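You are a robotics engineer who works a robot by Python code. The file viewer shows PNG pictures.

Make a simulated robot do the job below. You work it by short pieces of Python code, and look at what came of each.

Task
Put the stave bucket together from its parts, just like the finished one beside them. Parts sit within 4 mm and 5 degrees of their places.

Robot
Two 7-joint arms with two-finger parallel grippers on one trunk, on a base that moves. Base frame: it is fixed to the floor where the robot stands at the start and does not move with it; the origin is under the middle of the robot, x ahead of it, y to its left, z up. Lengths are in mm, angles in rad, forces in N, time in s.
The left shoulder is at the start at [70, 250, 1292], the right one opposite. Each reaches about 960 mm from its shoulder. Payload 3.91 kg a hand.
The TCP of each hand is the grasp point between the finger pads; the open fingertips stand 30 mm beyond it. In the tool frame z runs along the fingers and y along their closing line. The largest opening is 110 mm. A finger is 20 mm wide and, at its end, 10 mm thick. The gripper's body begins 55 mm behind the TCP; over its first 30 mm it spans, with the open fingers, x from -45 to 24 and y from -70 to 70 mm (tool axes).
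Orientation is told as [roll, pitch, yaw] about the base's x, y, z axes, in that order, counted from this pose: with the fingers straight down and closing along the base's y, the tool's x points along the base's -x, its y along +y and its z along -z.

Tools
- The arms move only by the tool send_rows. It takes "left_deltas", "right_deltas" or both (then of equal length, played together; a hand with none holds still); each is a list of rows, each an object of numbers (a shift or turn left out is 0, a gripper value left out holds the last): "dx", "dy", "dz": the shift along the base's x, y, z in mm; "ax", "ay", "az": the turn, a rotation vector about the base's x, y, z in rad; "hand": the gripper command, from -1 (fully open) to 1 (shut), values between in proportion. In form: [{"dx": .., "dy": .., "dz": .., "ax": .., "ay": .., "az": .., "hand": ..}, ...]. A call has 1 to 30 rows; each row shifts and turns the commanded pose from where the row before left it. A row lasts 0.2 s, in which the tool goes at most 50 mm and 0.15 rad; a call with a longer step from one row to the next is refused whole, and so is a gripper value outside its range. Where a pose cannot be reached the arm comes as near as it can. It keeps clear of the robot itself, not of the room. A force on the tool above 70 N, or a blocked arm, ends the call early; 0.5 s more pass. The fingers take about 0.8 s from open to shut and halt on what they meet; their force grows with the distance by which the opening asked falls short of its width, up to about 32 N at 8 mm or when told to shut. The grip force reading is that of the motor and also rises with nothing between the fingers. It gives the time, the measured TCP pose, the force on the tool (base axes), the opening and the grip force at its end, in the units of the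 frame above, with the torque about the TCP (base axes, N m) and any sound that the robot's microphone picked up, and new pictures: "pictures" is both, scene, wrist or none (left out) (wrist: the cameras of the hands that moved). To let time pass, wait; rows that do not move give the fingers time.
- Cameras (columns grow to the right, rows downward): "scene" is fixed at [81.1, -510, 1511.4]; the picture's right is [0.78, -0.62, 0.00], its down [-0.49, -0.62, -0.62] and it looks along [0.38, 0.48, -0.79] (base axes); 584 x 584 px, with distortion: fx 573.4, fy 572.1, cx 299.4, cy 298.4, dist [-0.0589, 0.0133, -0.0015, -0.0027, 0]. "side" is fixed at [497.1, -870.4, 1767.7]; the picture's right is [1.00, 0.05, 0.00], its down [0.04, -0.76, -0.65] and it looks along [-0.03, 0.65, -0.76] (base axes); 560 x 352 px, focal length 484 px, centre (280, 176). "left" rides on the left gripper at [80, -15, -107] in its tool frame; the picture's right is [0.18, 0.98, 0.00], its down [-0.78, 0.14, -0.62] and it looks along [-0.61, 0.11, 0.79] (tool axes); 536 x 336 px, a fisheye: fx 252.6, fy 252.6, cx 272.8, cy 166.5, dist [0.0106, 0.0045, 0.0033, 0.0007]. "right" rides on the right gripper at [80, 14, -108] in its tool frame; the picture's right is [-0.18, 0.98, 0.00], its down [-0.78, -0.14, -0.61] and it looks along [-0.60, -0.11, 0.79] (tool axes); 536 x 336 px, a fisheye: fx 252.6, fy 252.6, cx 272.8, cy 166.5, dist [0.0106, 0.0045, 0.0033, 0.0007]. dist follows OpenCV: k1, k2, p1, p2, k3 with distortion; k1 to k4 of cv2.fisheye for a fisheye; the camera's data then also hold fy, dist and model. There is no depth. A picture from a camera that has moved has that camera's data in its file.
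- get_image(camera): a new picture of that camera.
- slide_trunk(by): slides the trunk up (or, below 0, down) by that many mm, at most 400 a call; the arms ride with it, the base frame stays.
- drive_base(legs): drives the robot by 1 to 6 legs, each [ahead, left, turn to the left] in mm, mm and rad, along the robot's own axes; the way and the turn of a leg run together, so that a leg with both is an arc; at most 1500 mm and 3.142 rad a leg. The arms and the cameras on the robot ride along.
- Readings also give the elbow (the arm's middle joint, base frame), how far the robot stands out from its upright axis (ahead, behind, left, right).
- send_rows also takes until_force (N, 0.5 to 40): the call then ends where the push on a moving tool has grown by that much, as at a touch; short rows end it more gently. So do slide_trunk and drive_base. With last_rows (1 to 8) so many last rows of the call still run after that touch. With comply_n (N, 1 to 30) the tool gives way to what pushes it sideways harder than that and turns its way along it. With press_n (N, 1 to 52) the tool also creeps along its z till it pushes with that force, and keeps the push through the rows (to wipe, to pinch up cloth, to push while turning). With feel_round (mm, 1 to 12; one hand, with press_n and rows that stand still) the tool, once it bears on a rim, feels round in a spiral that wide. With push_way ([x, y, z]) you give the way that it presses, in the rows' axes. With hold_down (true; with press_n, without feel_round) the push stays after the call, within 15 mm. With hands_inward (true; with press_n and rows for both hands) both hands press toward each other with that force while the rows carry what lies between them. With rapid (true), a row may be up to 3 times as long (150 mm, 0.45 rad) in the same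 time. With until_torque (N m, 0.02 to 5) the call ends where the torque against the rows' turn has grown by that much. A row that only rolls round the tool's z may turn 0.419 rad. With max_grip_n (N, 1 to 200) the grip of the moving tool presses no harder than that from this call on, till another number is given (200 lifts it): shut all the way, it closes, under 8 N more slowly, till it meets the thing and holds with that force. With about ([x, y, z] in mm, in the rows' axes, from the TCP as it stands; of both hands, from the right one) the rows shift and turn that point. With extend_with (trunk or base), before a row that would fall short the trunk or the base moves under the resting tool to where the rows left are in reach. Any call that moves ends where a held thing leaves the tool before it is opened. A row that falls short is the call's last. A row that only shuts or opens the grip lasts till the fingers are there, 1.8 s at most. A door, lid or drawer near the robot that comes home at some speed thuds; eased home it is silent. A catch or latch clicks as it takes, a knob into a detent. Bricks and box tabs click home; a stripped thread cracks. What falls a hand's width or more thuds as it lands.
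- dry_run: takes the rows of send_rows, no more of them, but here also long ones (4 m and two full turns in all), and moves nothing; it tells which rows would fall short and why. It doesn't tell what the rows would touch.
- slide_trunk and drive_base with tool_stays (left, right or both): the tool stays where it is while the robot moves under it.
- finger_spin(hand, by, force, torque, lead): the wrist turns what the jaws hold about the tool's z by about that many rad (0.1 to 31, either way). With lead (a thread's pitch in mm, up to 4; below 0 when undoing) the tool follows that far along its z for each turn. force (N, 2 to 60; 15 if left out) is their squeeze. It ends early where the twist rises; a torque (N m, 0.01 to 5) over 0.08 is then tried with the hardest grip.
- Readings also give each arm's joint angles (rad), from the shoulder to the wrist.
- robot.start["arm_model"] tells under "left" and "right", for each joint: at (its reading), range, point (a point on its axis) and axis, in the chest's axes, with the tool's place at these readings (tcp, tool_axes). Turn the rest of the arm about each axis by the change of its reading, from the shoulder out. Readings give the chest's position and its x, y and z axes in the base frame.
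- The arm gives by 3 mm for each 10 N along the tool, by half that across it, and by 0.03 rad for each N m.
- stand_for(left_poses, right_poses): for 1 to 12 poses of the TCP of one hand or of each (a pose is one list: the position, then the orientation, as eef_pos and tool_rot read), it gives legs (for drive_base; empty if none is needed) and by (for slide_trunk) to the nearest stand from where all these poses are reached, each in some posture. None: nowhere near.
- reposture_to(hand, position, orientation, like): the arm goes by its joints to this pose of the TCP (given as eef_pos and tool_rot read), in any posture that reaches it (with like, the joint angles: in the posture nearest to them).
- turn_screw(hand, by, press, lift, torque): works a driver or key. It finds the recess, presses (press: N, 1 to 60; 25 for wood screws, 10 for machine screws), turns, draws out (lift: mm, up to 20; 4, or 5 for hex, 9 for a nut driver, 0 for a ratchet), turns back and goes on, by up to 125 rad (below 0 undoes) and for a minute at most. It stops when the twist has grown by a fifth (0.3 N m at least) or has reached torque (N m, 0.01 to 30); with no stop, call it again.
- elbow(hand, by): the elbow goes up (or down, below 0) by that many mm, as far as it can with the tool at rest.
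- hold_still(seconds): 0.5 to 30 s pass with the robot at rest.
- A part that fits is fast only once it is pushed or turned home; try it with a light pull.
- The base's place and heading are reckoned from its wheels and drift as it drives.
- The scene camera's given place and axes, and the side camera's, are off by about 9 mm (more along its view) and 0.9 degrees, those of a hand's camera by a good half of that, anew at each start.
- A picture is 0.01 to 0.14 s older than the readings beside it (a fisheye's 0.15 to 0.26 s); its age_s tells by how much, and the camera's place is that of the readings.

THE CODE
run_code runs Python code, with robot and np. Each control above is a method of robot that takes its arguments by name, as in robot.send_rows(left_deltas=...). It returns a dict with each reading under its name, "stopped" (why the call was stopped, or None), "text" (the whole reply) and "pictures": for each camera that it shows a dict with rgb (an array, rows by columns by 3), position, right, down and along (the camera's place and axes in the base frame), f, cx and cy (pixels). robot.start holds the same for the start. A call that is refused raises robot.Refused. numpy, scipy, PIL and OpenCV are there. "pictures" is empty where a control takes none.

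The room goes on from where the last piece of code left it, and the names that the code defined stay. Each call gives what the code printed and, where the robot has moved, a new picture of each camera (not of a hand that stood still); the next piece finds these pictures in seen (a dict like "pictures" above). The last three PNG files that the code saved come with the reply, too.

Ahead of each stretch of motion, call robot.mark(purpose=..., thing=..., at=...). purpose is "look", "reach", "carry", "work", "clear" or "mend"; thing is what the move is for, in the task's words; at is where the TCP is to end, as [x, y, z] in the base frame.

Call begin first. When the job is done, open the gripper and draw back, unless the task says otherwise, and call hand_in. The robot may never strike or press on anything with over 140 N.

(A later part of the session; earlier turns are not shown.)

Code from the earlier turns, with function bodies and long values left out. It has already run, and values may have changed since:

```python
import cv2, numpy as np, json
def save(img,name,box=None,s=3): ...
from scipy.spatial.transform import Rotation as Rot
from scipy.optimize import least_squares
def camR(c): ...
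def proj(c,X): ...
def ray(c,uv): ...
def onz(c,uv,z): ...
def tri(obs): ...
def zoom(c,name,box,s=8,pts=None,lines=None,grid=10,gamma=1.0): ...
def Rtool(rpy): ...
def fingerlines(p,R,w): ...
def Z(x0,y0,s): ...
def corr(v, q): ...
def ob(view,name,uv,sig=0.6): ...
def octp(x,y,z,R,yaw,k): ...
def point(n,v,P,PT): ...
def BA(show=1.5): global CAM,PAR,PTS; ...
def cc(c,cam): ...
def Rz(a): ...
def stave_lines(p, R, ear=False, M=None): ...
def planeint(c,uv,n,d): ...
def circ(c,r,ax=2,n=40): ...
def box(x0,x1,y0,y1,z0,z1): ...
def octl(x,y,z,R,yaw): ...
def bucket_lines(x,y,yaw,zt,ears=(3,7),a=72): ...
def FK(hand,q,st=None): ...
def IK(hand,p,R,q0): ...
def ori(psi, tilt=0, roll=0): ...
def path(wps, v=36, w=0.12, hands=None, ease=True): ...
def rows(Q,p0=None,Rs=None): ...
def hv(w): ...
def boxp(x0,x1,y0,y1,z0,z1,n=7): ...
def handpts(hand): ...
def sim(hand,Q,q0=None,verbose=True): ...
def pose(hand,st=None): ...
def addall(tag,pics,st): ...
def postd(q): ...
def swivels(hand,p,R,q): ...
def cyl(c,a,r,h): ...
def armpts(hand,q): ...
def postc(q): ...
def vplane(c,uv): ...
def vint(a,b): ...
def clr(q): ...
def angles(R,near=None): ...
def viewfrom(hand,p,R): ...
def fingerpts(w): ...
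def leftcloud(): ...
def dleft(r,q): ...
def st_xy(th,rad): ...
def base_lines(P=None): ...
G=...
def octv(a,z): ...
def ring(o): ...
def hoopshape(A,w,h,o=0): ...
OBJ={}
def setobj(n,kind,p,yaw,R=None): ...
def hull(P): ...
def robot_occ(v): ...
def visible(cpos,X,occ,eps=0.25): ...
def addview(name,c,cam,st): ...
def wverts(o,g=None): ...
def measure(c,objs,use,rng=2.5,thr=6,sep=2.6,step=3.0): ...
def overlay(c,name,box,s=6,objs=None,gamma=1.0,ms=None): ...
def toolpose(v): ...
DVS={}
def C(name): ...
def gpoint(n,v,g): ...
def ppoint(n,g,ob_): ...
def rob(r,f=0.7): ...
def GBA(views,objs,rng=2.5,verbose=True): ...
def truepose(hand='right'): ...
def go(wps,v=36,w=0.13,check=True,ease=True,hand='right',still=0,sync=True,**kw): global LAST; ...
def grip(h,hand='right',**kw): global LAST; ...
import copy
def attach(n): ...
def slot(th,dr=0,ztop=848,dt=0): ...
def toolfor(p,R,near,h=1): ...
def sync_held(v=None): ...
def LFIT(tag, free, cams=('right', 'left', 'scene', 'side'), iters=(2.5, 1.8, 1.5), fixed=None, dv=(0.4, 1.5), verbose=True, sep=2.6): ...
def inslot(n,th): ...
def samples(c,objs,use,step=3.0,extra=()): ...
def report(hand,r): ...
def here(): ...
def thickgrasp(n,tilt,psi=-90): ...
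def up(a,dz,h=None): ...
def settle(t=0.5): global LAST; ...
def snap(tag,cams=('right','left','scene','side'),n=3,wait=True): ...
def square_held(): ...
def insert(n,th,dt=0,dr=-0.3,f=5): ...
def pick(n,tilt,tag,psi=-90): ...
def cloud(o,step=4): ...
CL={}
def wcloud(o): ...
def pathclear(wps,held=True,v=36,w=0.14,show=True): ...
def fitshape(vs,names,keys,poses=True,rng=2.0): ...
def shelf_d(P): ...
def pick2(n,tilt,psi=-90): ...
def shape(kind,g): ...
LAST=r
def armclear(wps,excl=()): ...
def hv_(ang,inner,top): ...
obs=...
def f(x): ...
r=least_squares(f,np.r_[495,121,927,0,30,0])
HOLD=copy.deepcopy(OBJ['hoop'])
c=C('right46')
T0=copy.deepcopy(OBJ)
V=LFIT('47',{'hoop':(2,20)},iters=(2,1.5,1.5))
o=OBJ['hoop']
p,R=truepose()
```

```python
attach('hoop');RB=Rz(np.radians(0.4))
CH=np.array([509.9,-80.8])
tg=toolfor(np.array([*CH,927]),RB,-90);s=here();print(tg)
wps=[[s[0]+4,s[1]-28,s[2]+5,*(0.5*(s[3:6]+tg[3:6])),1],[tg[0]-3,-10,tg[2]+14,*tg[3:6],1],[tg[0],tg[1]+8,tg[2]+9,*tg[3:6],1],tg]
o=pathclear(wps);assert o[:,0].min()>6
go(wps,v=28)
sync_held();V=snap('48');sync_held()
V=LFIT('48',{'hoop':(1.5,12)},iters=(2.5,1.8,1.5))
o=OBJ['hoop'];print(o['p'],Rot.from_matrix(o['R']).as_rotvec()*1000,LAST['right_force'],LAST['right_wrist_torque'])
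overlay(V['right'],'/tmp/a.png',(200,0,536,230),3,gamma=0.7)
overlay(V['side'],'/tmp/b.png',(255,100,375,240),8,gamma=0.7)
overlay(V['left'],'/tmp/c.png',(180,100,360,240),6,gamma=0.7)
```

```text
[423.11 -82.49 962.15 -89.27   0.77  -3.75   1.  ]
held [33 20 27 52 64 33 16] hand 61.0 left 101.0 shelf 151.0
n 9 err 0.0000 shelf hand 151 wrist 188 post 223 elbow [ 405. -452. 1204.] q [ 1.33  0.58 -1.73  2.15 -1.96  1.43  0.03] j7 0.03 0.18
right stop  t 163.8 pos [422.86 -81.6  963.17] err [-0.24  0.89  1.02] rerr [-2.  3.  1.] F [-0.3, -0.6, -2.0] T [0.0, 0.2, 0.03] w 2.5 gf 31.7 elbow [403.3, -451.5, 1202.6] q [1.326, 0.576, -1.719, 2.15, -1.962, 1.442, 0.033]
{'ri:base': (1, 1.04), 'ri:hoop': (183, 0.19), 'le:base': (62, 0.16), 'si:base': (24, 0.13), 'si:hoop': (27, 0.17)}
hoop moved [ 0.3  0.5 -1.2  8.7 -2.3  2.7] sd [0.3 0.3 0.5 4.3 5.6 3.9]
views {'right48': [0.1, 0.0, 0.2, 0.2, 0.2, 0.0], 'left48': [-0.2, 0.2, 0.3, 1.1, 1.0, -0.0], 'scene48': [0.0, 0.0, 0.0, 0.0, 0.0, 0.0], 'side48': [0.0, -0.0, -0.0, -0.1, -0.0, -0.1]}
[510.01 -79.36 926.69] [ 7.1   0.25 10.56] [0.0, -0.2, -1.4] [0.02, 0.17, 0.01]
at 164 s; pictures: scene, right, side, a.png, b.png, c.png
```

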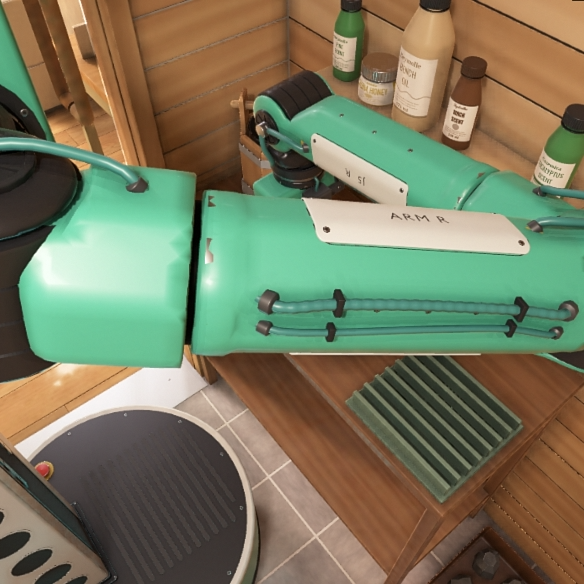

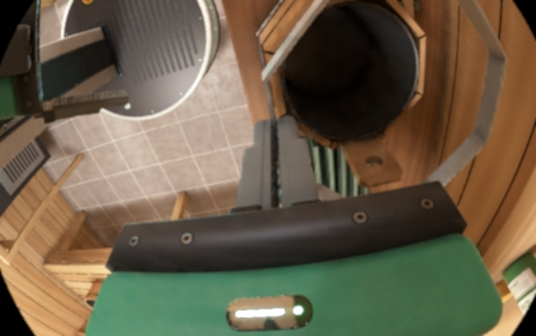

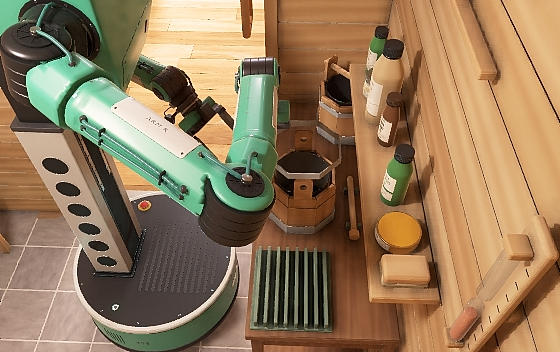

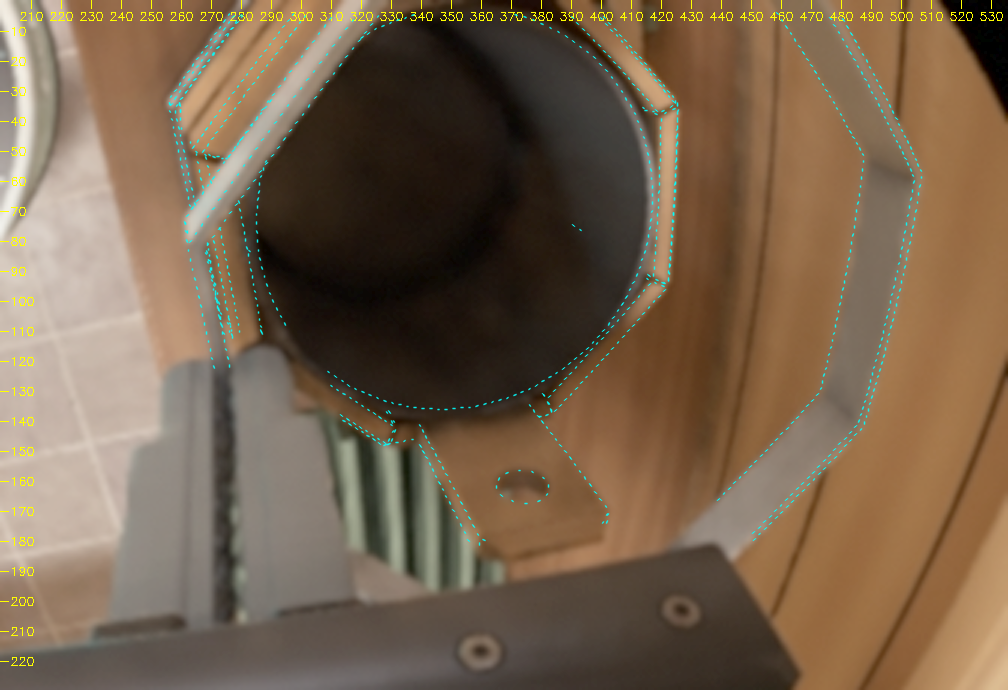

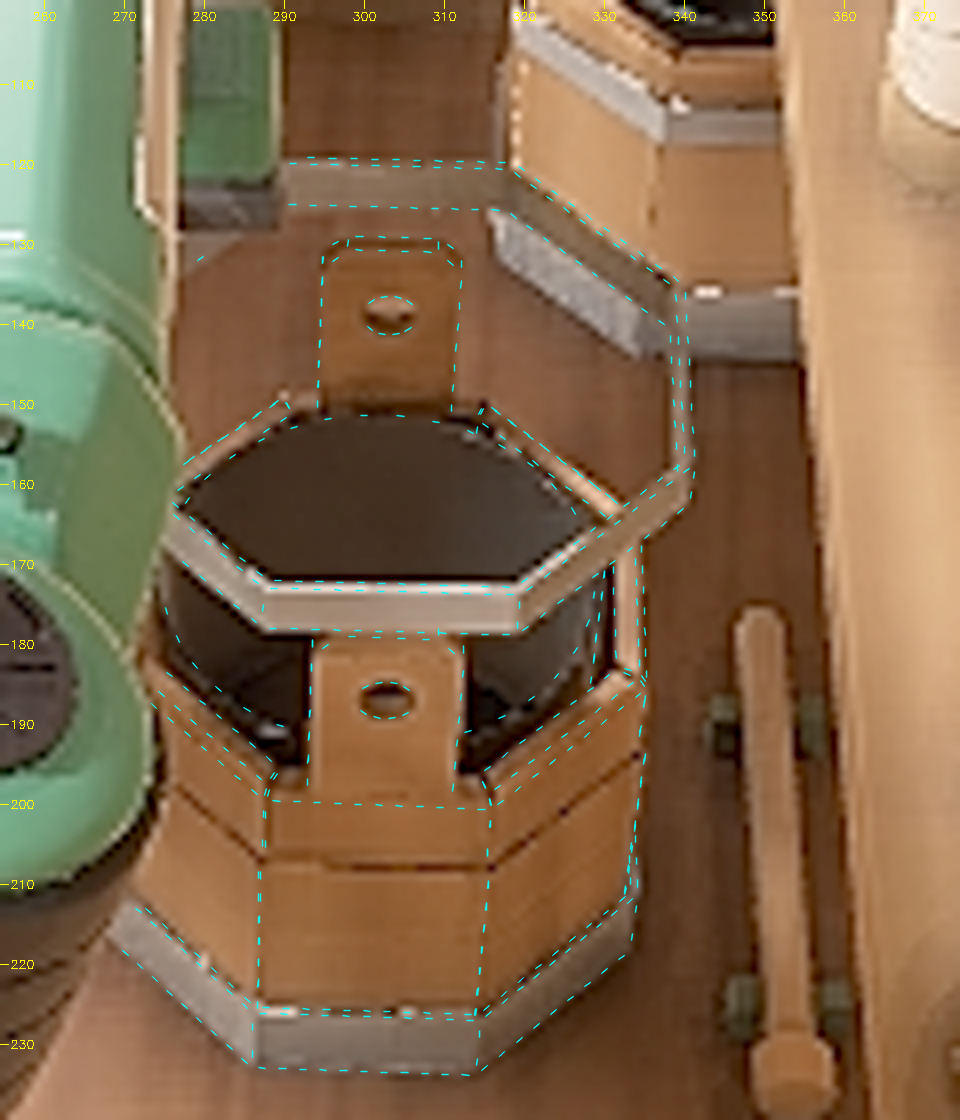

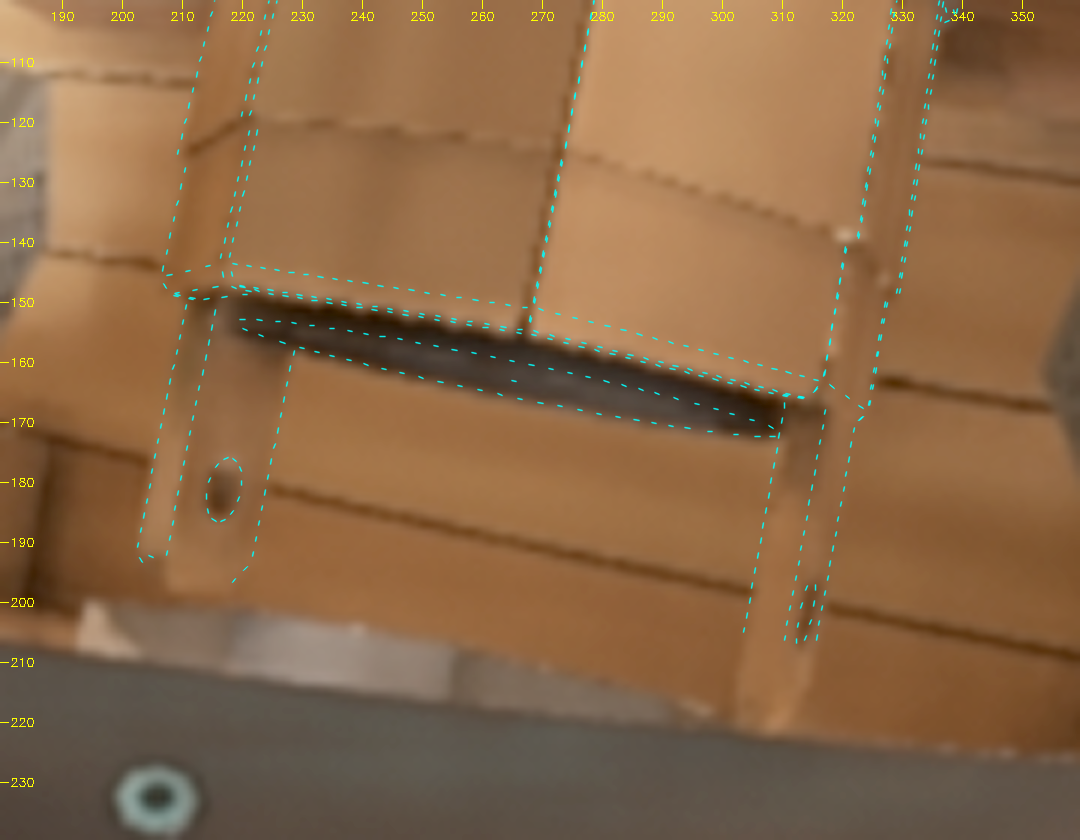

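```python
attach('hoop')
a=toolfor(np.array([509.9,-80.7,921.5]),RB,-90);b=toolfor(np.array([509.9,-80.7,903]),RB,-90)
go([a,b],v=6,until_force=4)
sync_held();V=snap('49');sync_held()
V=LFIT('49',{'hoop':(2,25)},iters=(3,2,1.5))
o=OBJ['hoop'];print(o['p'],Rot.from_matrix(o['R']).as_rotvec()*1000,LAST['right_force'],LAST['right_wrist_torque'])
overlay(V['right'],'/tmp/a.png',(200,0,536,230),3,gamma=0.7)
overlay(V['side'],'/tmp/b.png',(255,100,375,240),8,gamma=0.7)
overlay(V['left'],'/tmp/c.png',(180,100,360,240),6,gamma=0.7)
```

```text
n 5 err 0.0000 shelf hand 150 wrist 193 post 426 elbow [ 403. -449. 1191.] q [ 1.29  0.57 -1.75  2.12 -2.01  1.42  0.03] j7 0.03 0.03
right stop  t 165.7 pos [424.15 -83.28 939.26] err [ 1.22 -0.91 -0.32] rerr [7. 1. 4.] F [0.2, -0.6, -2.0] T [-0.01, 0.22, 0.06] w 2.5 gf 32.6 elbow [400.8, -451.3, 1192.4] q [1.307, 0.576, -1.759, 2.128, -2.004, 1.401, 0.028]
{'ri:base': (1, 0.85), 'ri:hoop': (174, 0.31), 'le:base': (61, 0.13), 'le:hoop': (74, 0.43), 'si:base': (24, 0.08), 'si:hoop': (17, 0.51)}
hoop moved [ -0.3  -0.5   0.2   8.4 -14.5   1.2] sd [0.3 0.3 0.3 4.1 2.9 4.1]
views {'right49': [-0.1, 0.3, -0.3, 0.9, -0.4, -0.8], 'left49': [-0.2, 0.2, 0.5, 0.3, 0.5, 0.3], 'scene49': [0.0, 0.0, 0.0, 0.0, 0.0, 0.0], 'side49': [0.0, 0.0, -0.0, 0.1, 0.0, -0.0]}
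[509.7  -81.95 900.99] [ 16.21 -14.37  11.18] [-0.4, -0.2, -2.0] [-0.01, 0.2, 0.03]
at 166 s; pictures: scene, right, side, a.png, b.png, c.png
```

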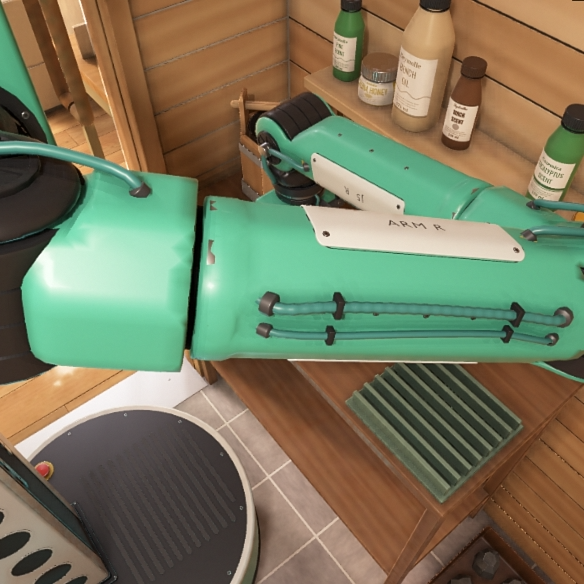

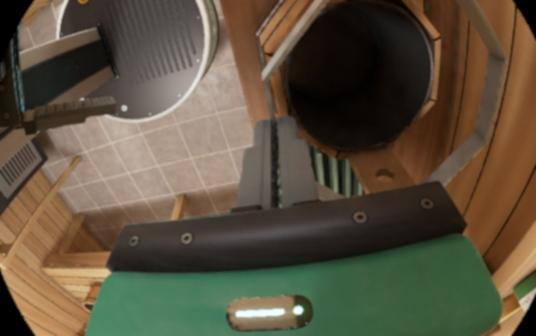

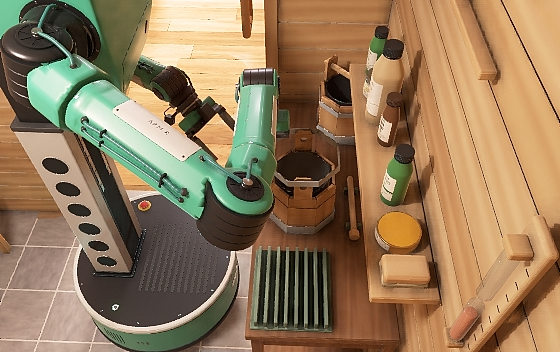

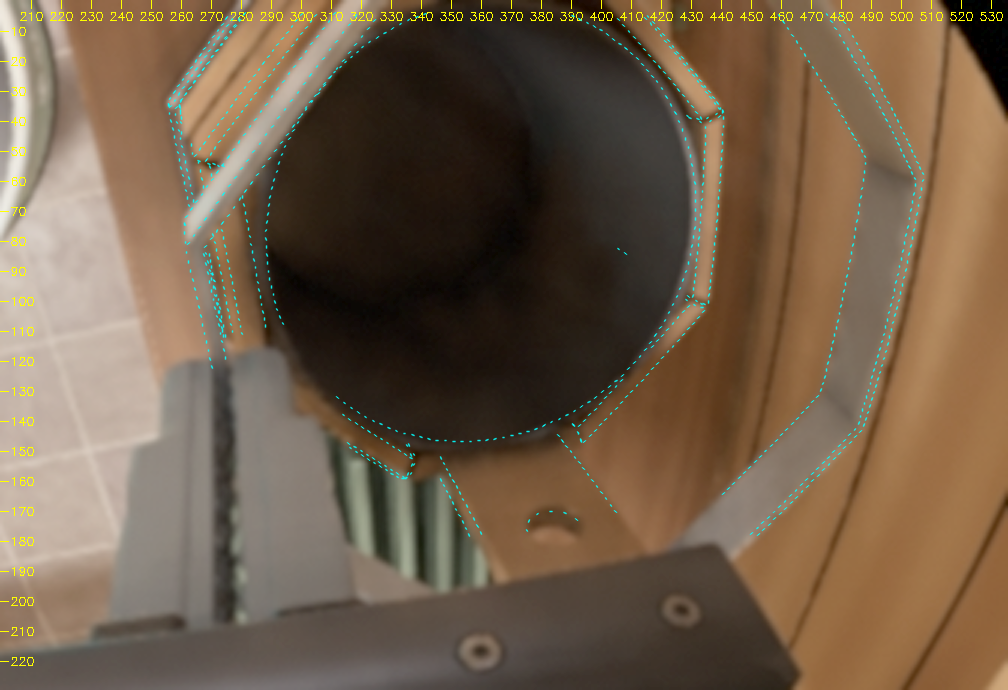

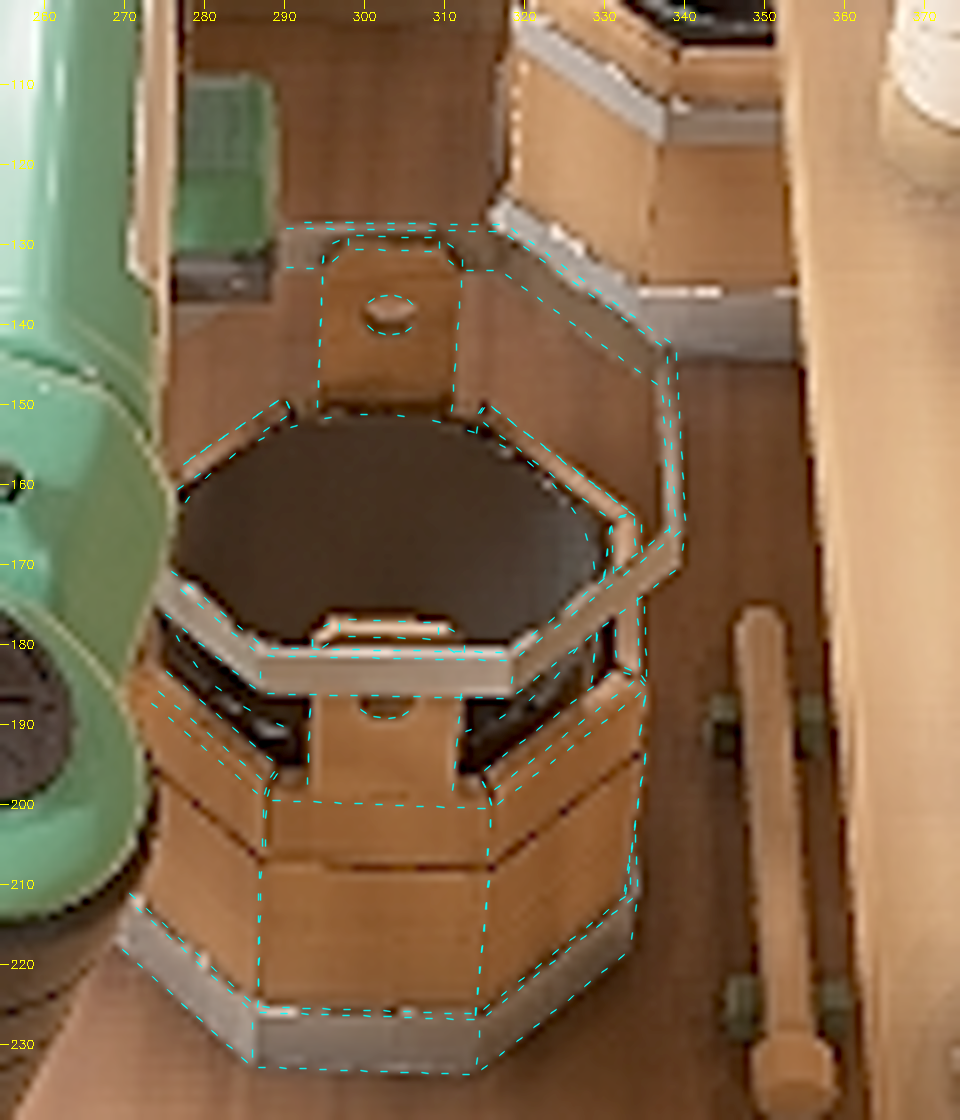

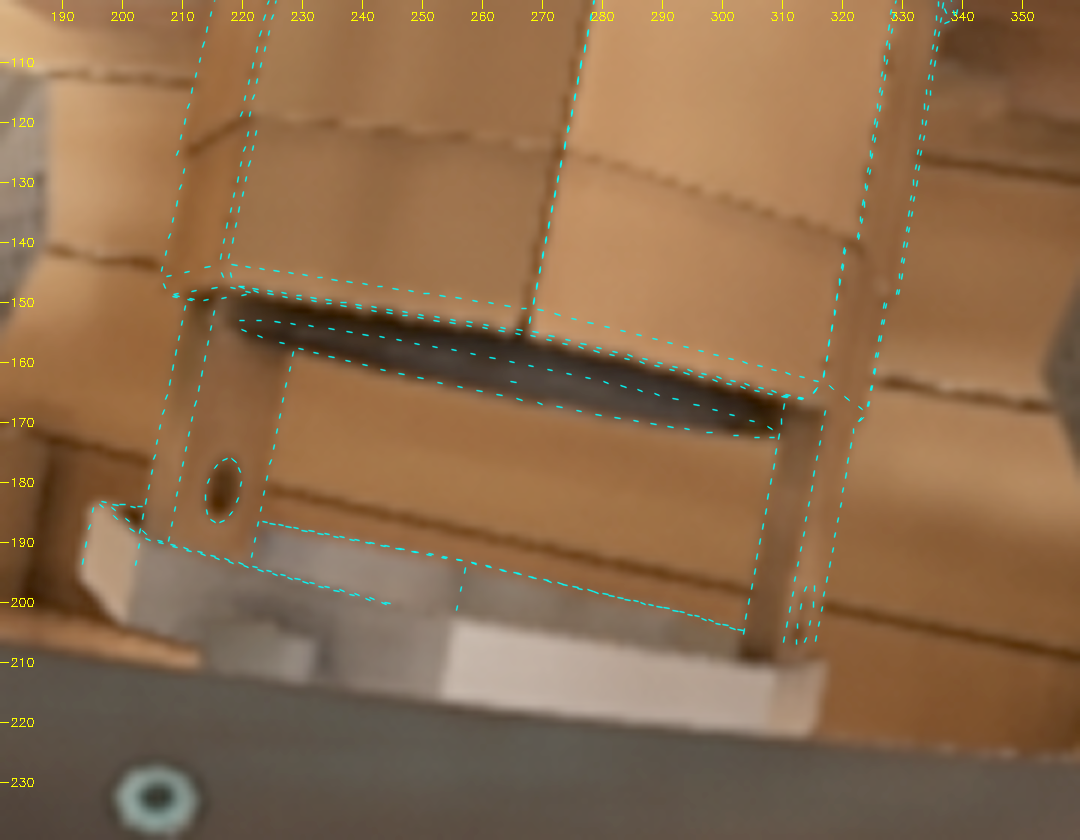

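```python
attach('hoop')
RB2=Rot.from_rotvec([0,0.004,0]).as_matrix()@RB
a=toolfor(np.array([509.8,-81.0,885]),RB2,-90);b=toolfor(np.array([509.8,-80.9,851]),RB2,-90)
go([a,b],v=12,until_force=4)
sync_held();V=snap('50');sync_held()
V=LFIT('50',{'hoop':(1.5,15)},iters=(2.5,1.8,1.5))
o=OBJ['hoop'];print(o['p'],Rot.from_matrix(o['R']).as_rotvec()*1000,LAST['right_force'],LAST['right_wrist_torque'])
overlay(V['right'],'/tmp/a.png',(200,0,536,230),3,gamma=0.7)
overlay(V['side'],'/tmp/b.png',(255,100,375,240),8,gamma=0.7)
overlay(V['left'],'/tmp/c.png',(180,100,360,240),6,gamma=0.7)
```

```text
n 6 err 0.0000 shelf hand 148 wrist 173 post 424 elbow [ 402. -440. 1168.] q [ 1.24  0.55 -1.81  2.04 -2.07  1.35  0.01] j7 0.01 0.03
right stop  t 168.8 pos [423.58 -80.36 889.98] err [-0.21  1.34  0.95] rerr [-3. -2. -3.] F [0.4, -0.2, -1.9] T [-0.01, 0.25, -0.01] w 2.5 gf 32.3 elbow [403.4, -441.4, 1167.7] q [1.236, 0.545, -1.805, 2.047, -2.07, 1.363, 0.017]
{'ri:hoop': (180, 0.2), 'le:base': (60, 0.15), 'le:hoop': (126, 0.34), 'si:base': (24, 0.13), 'si:hoop': (12, 0.52)}
hoop moved [ 0.5 -0.3  0.  -3.7 -1.6  3.2] sd [0.2 0.2 0.3 3.1 2.  3.6]
views {'right50': [0.5, 0.2, -0.1, 0.3, -1.1, -0.4], 'left50': [-0.1, 0.2, 0.2, 1.3, 0.7, 0.8], 'scene50': [0.0, 0.0, 0.0, 0.0, 0.0, 0.0], 'side50': [0.0, -0.0, -0.0, -0.0, 0.0, 0.1]}
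[510.05 -80.07 852.22] [-6.39  0.17  6.9 ] [-0.1, 0.5, -1.9] [0.02, 0.17, 0.01]
at 169 s; pictures: scene, right, side, a.png, b.png, c.png
```

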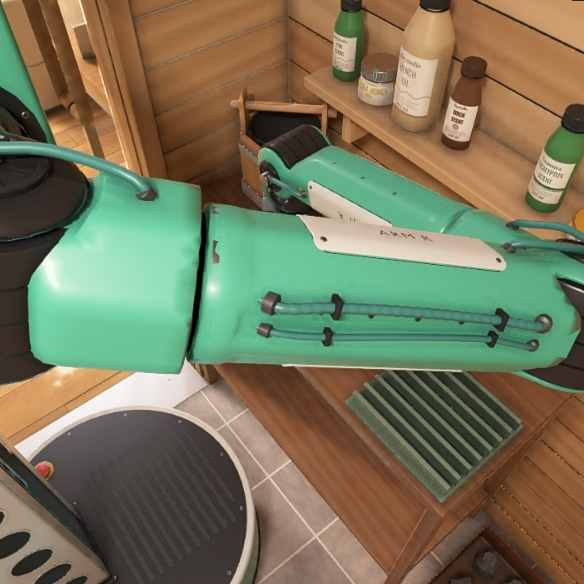

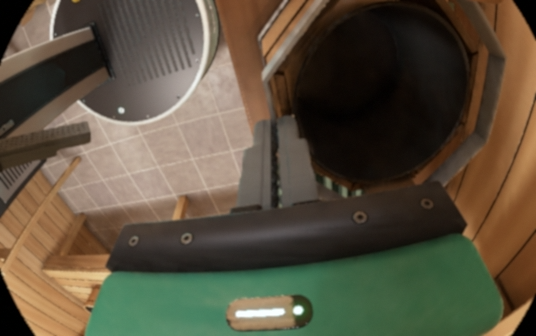

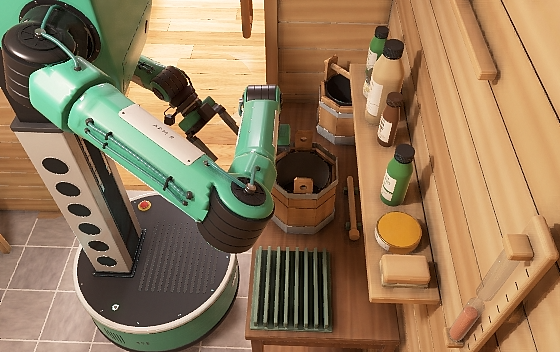

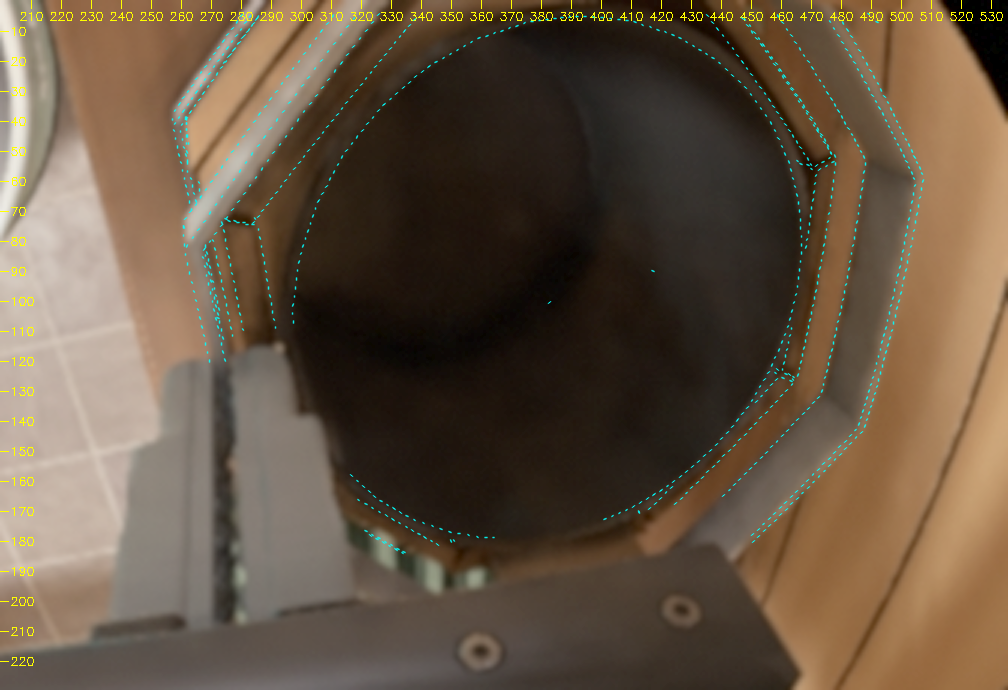

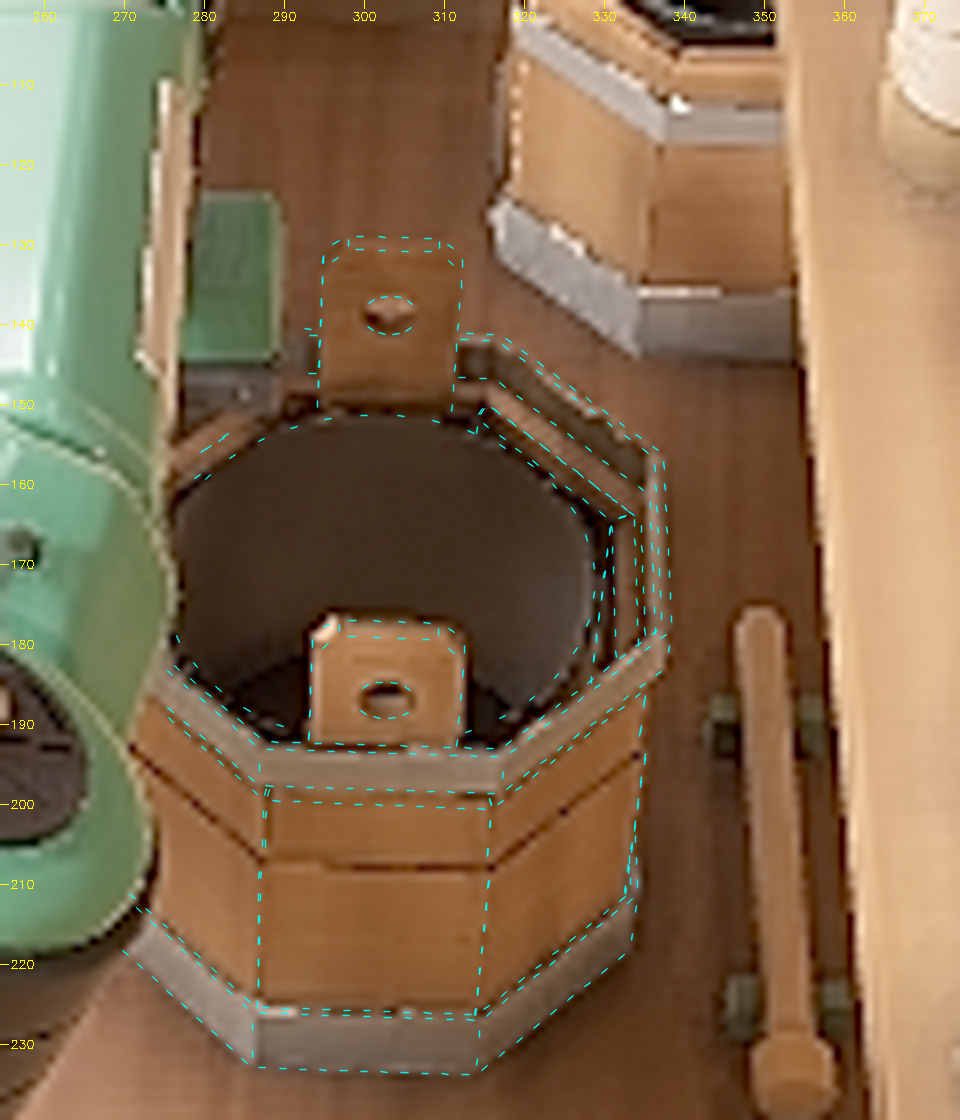

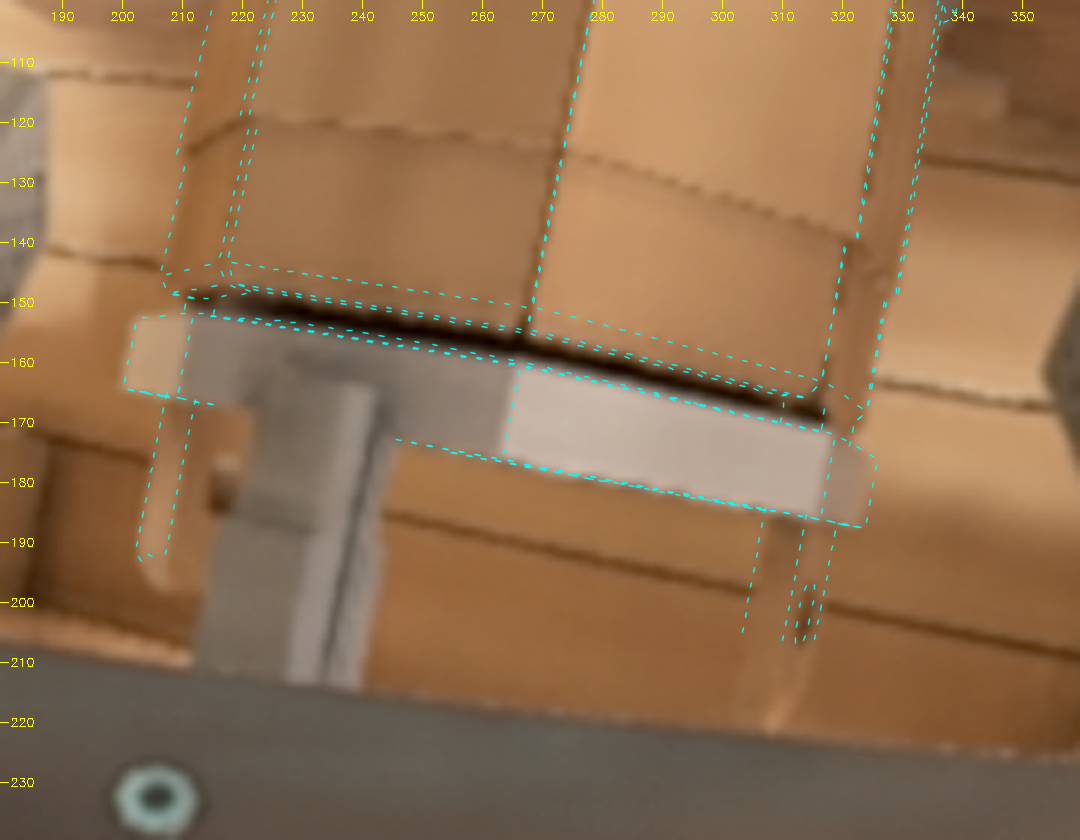

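```python
attach('hoop')
s=here();b=s.copy();b[0]-=0.2;b[1]-=0.4;b[2]-=15.5
go([b],v=5,until_force=5)
sync_held();V=snap('51');sync_held()
V=LFIT('51',{'hoop':(1.5,20)},iters=(2.5,1.8,1.5))
o=OBJ['hoop'];print(o['p'],Rot.from_matrix(o['R']).as_rotvec()*1000,LAST['right_force'],LAST['right_wrist_torque'])
overlay(V['right'],'/tmp/a.png',(200,0,536,230),3,gamma=0.7)
overlay(V['left'],'/tmp/c.png',(180,100,360,240),6,gamma=0.7)
```

```text
n 5 err 0.0001 shelf hand 149 wrist 171 post 422 elbow [ 400. -437. 1159.] q [ 1.21  0.54 -1.82  2.02 -2.09  1.34  0.02] j7 0.02 0.02
right stop  t 170.7 pos [423.83 -81.35 874.6 ] err [ 0.56 -0.73  0.04] rerr [1. 1. 2.] F [0.4, 0.1, -1.7] T [0.03, 0.19, 0.01] w 2.5 gf 32.0 elbow [401.2, -437.5, 1156.5] q [1.213, 0.539, -1.817, 2.023, -2.096, 1.344, 0.012]
{'ri:base': (14, 0.11), 'ri:hoop': (103, 0.32), 'le:base': (61, 0.19), 'le:hoop': (62, 0.35), 'si:base': (23, 0.15), 'si:hoop': (19, 0.21)}
hoop moved [-0.4  0.3 -1.1  5.4 17.3  1. ] sd [0.2 0.3 0.4 5.2 4.3 4.4]
views {'right51': [0.1, 0.5, 0.4, 1.6, 0.2, -0.8], 'left51': [-0.2, 0.4, 0.1, 1.5, 0.8, 0.3], 'scene51': [0.0, 0.0, 0.0, 0.0, 0.0, 0.0], 'side51': [0.0, 0.0, -0.0, 0.3, 0.0, -0.1]}
[509.89 -80.73 835.64] [-0.22 18.06  9.74] [0.3, -0.5, -2.9] [-0.01, 0.2, -0.03]
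at 171 s; pictures: scene, right, side, a.png, c.png
```

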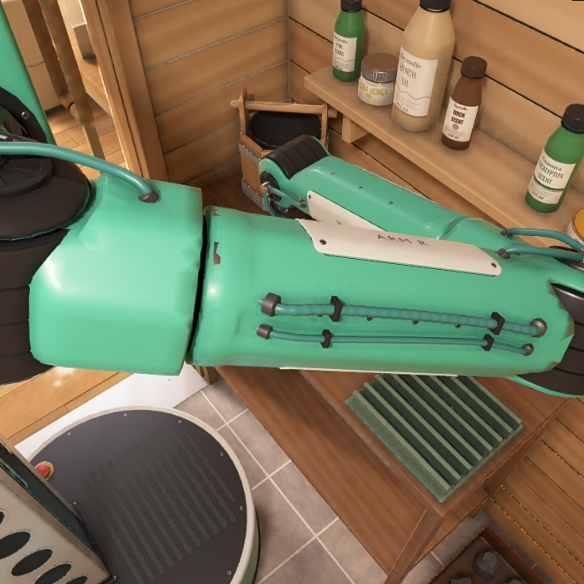

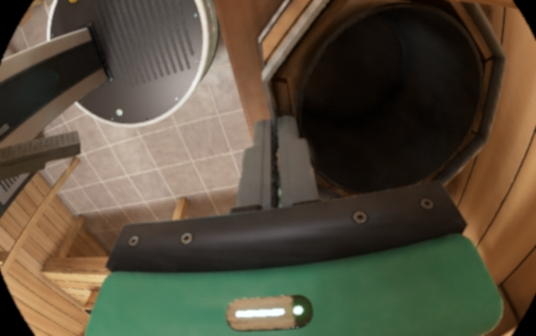

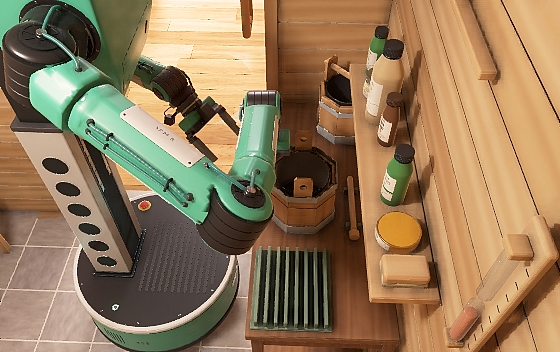

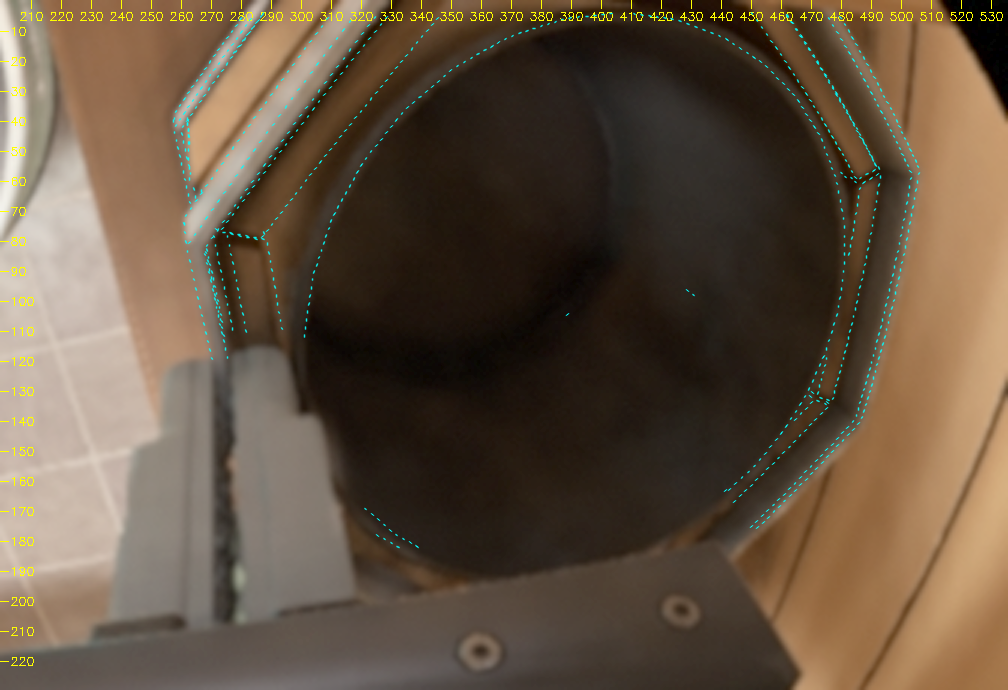

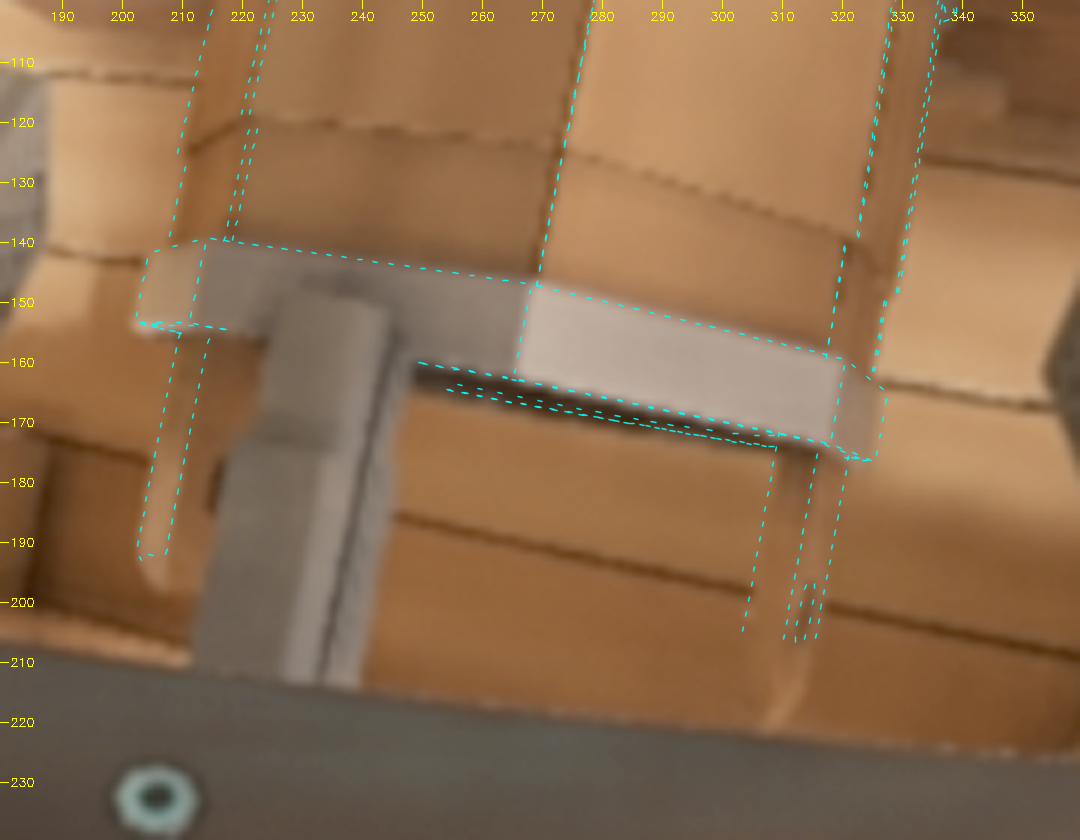

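```python
robot.mark(purpose='clear',thing='upper hoop',at=[423,-81,890])
grip(hv(10))
OBJ['hoop']['p']=np.array([509.8,-80.5,811.5]);OBJ['hoop']['R']=RB.copy()
V=snap('52')
overlay(V['right'],'/tmp/a.png',(200,0,536,230),3,gamma=0.7)
overlay(V['side'],'/tmp/b.png',(255,100,375,240),8,gamma=0.7)
overlay(V['left'],'/tmp/c.png',(180,80,360,220),6,gamma=0.7)
```

```text
right stop  t 171.7 pos [424.69 -80.97 876.3 ] err [ 1.42 -0.36  1.74] rerr [-0.  1.  2.] F [-0.4, 0.5, -0.2] T [0.03, 0.02, -0.02] w 9.2 gf 0.1 elbow [401.6, -439.6, 1158.5] q [1.213, 0.539, -1.815, 2.023, -2.093, 1.344, 0.012]
at 172 s; pictures: scene, right, side, a.png, b.png, c.png
```

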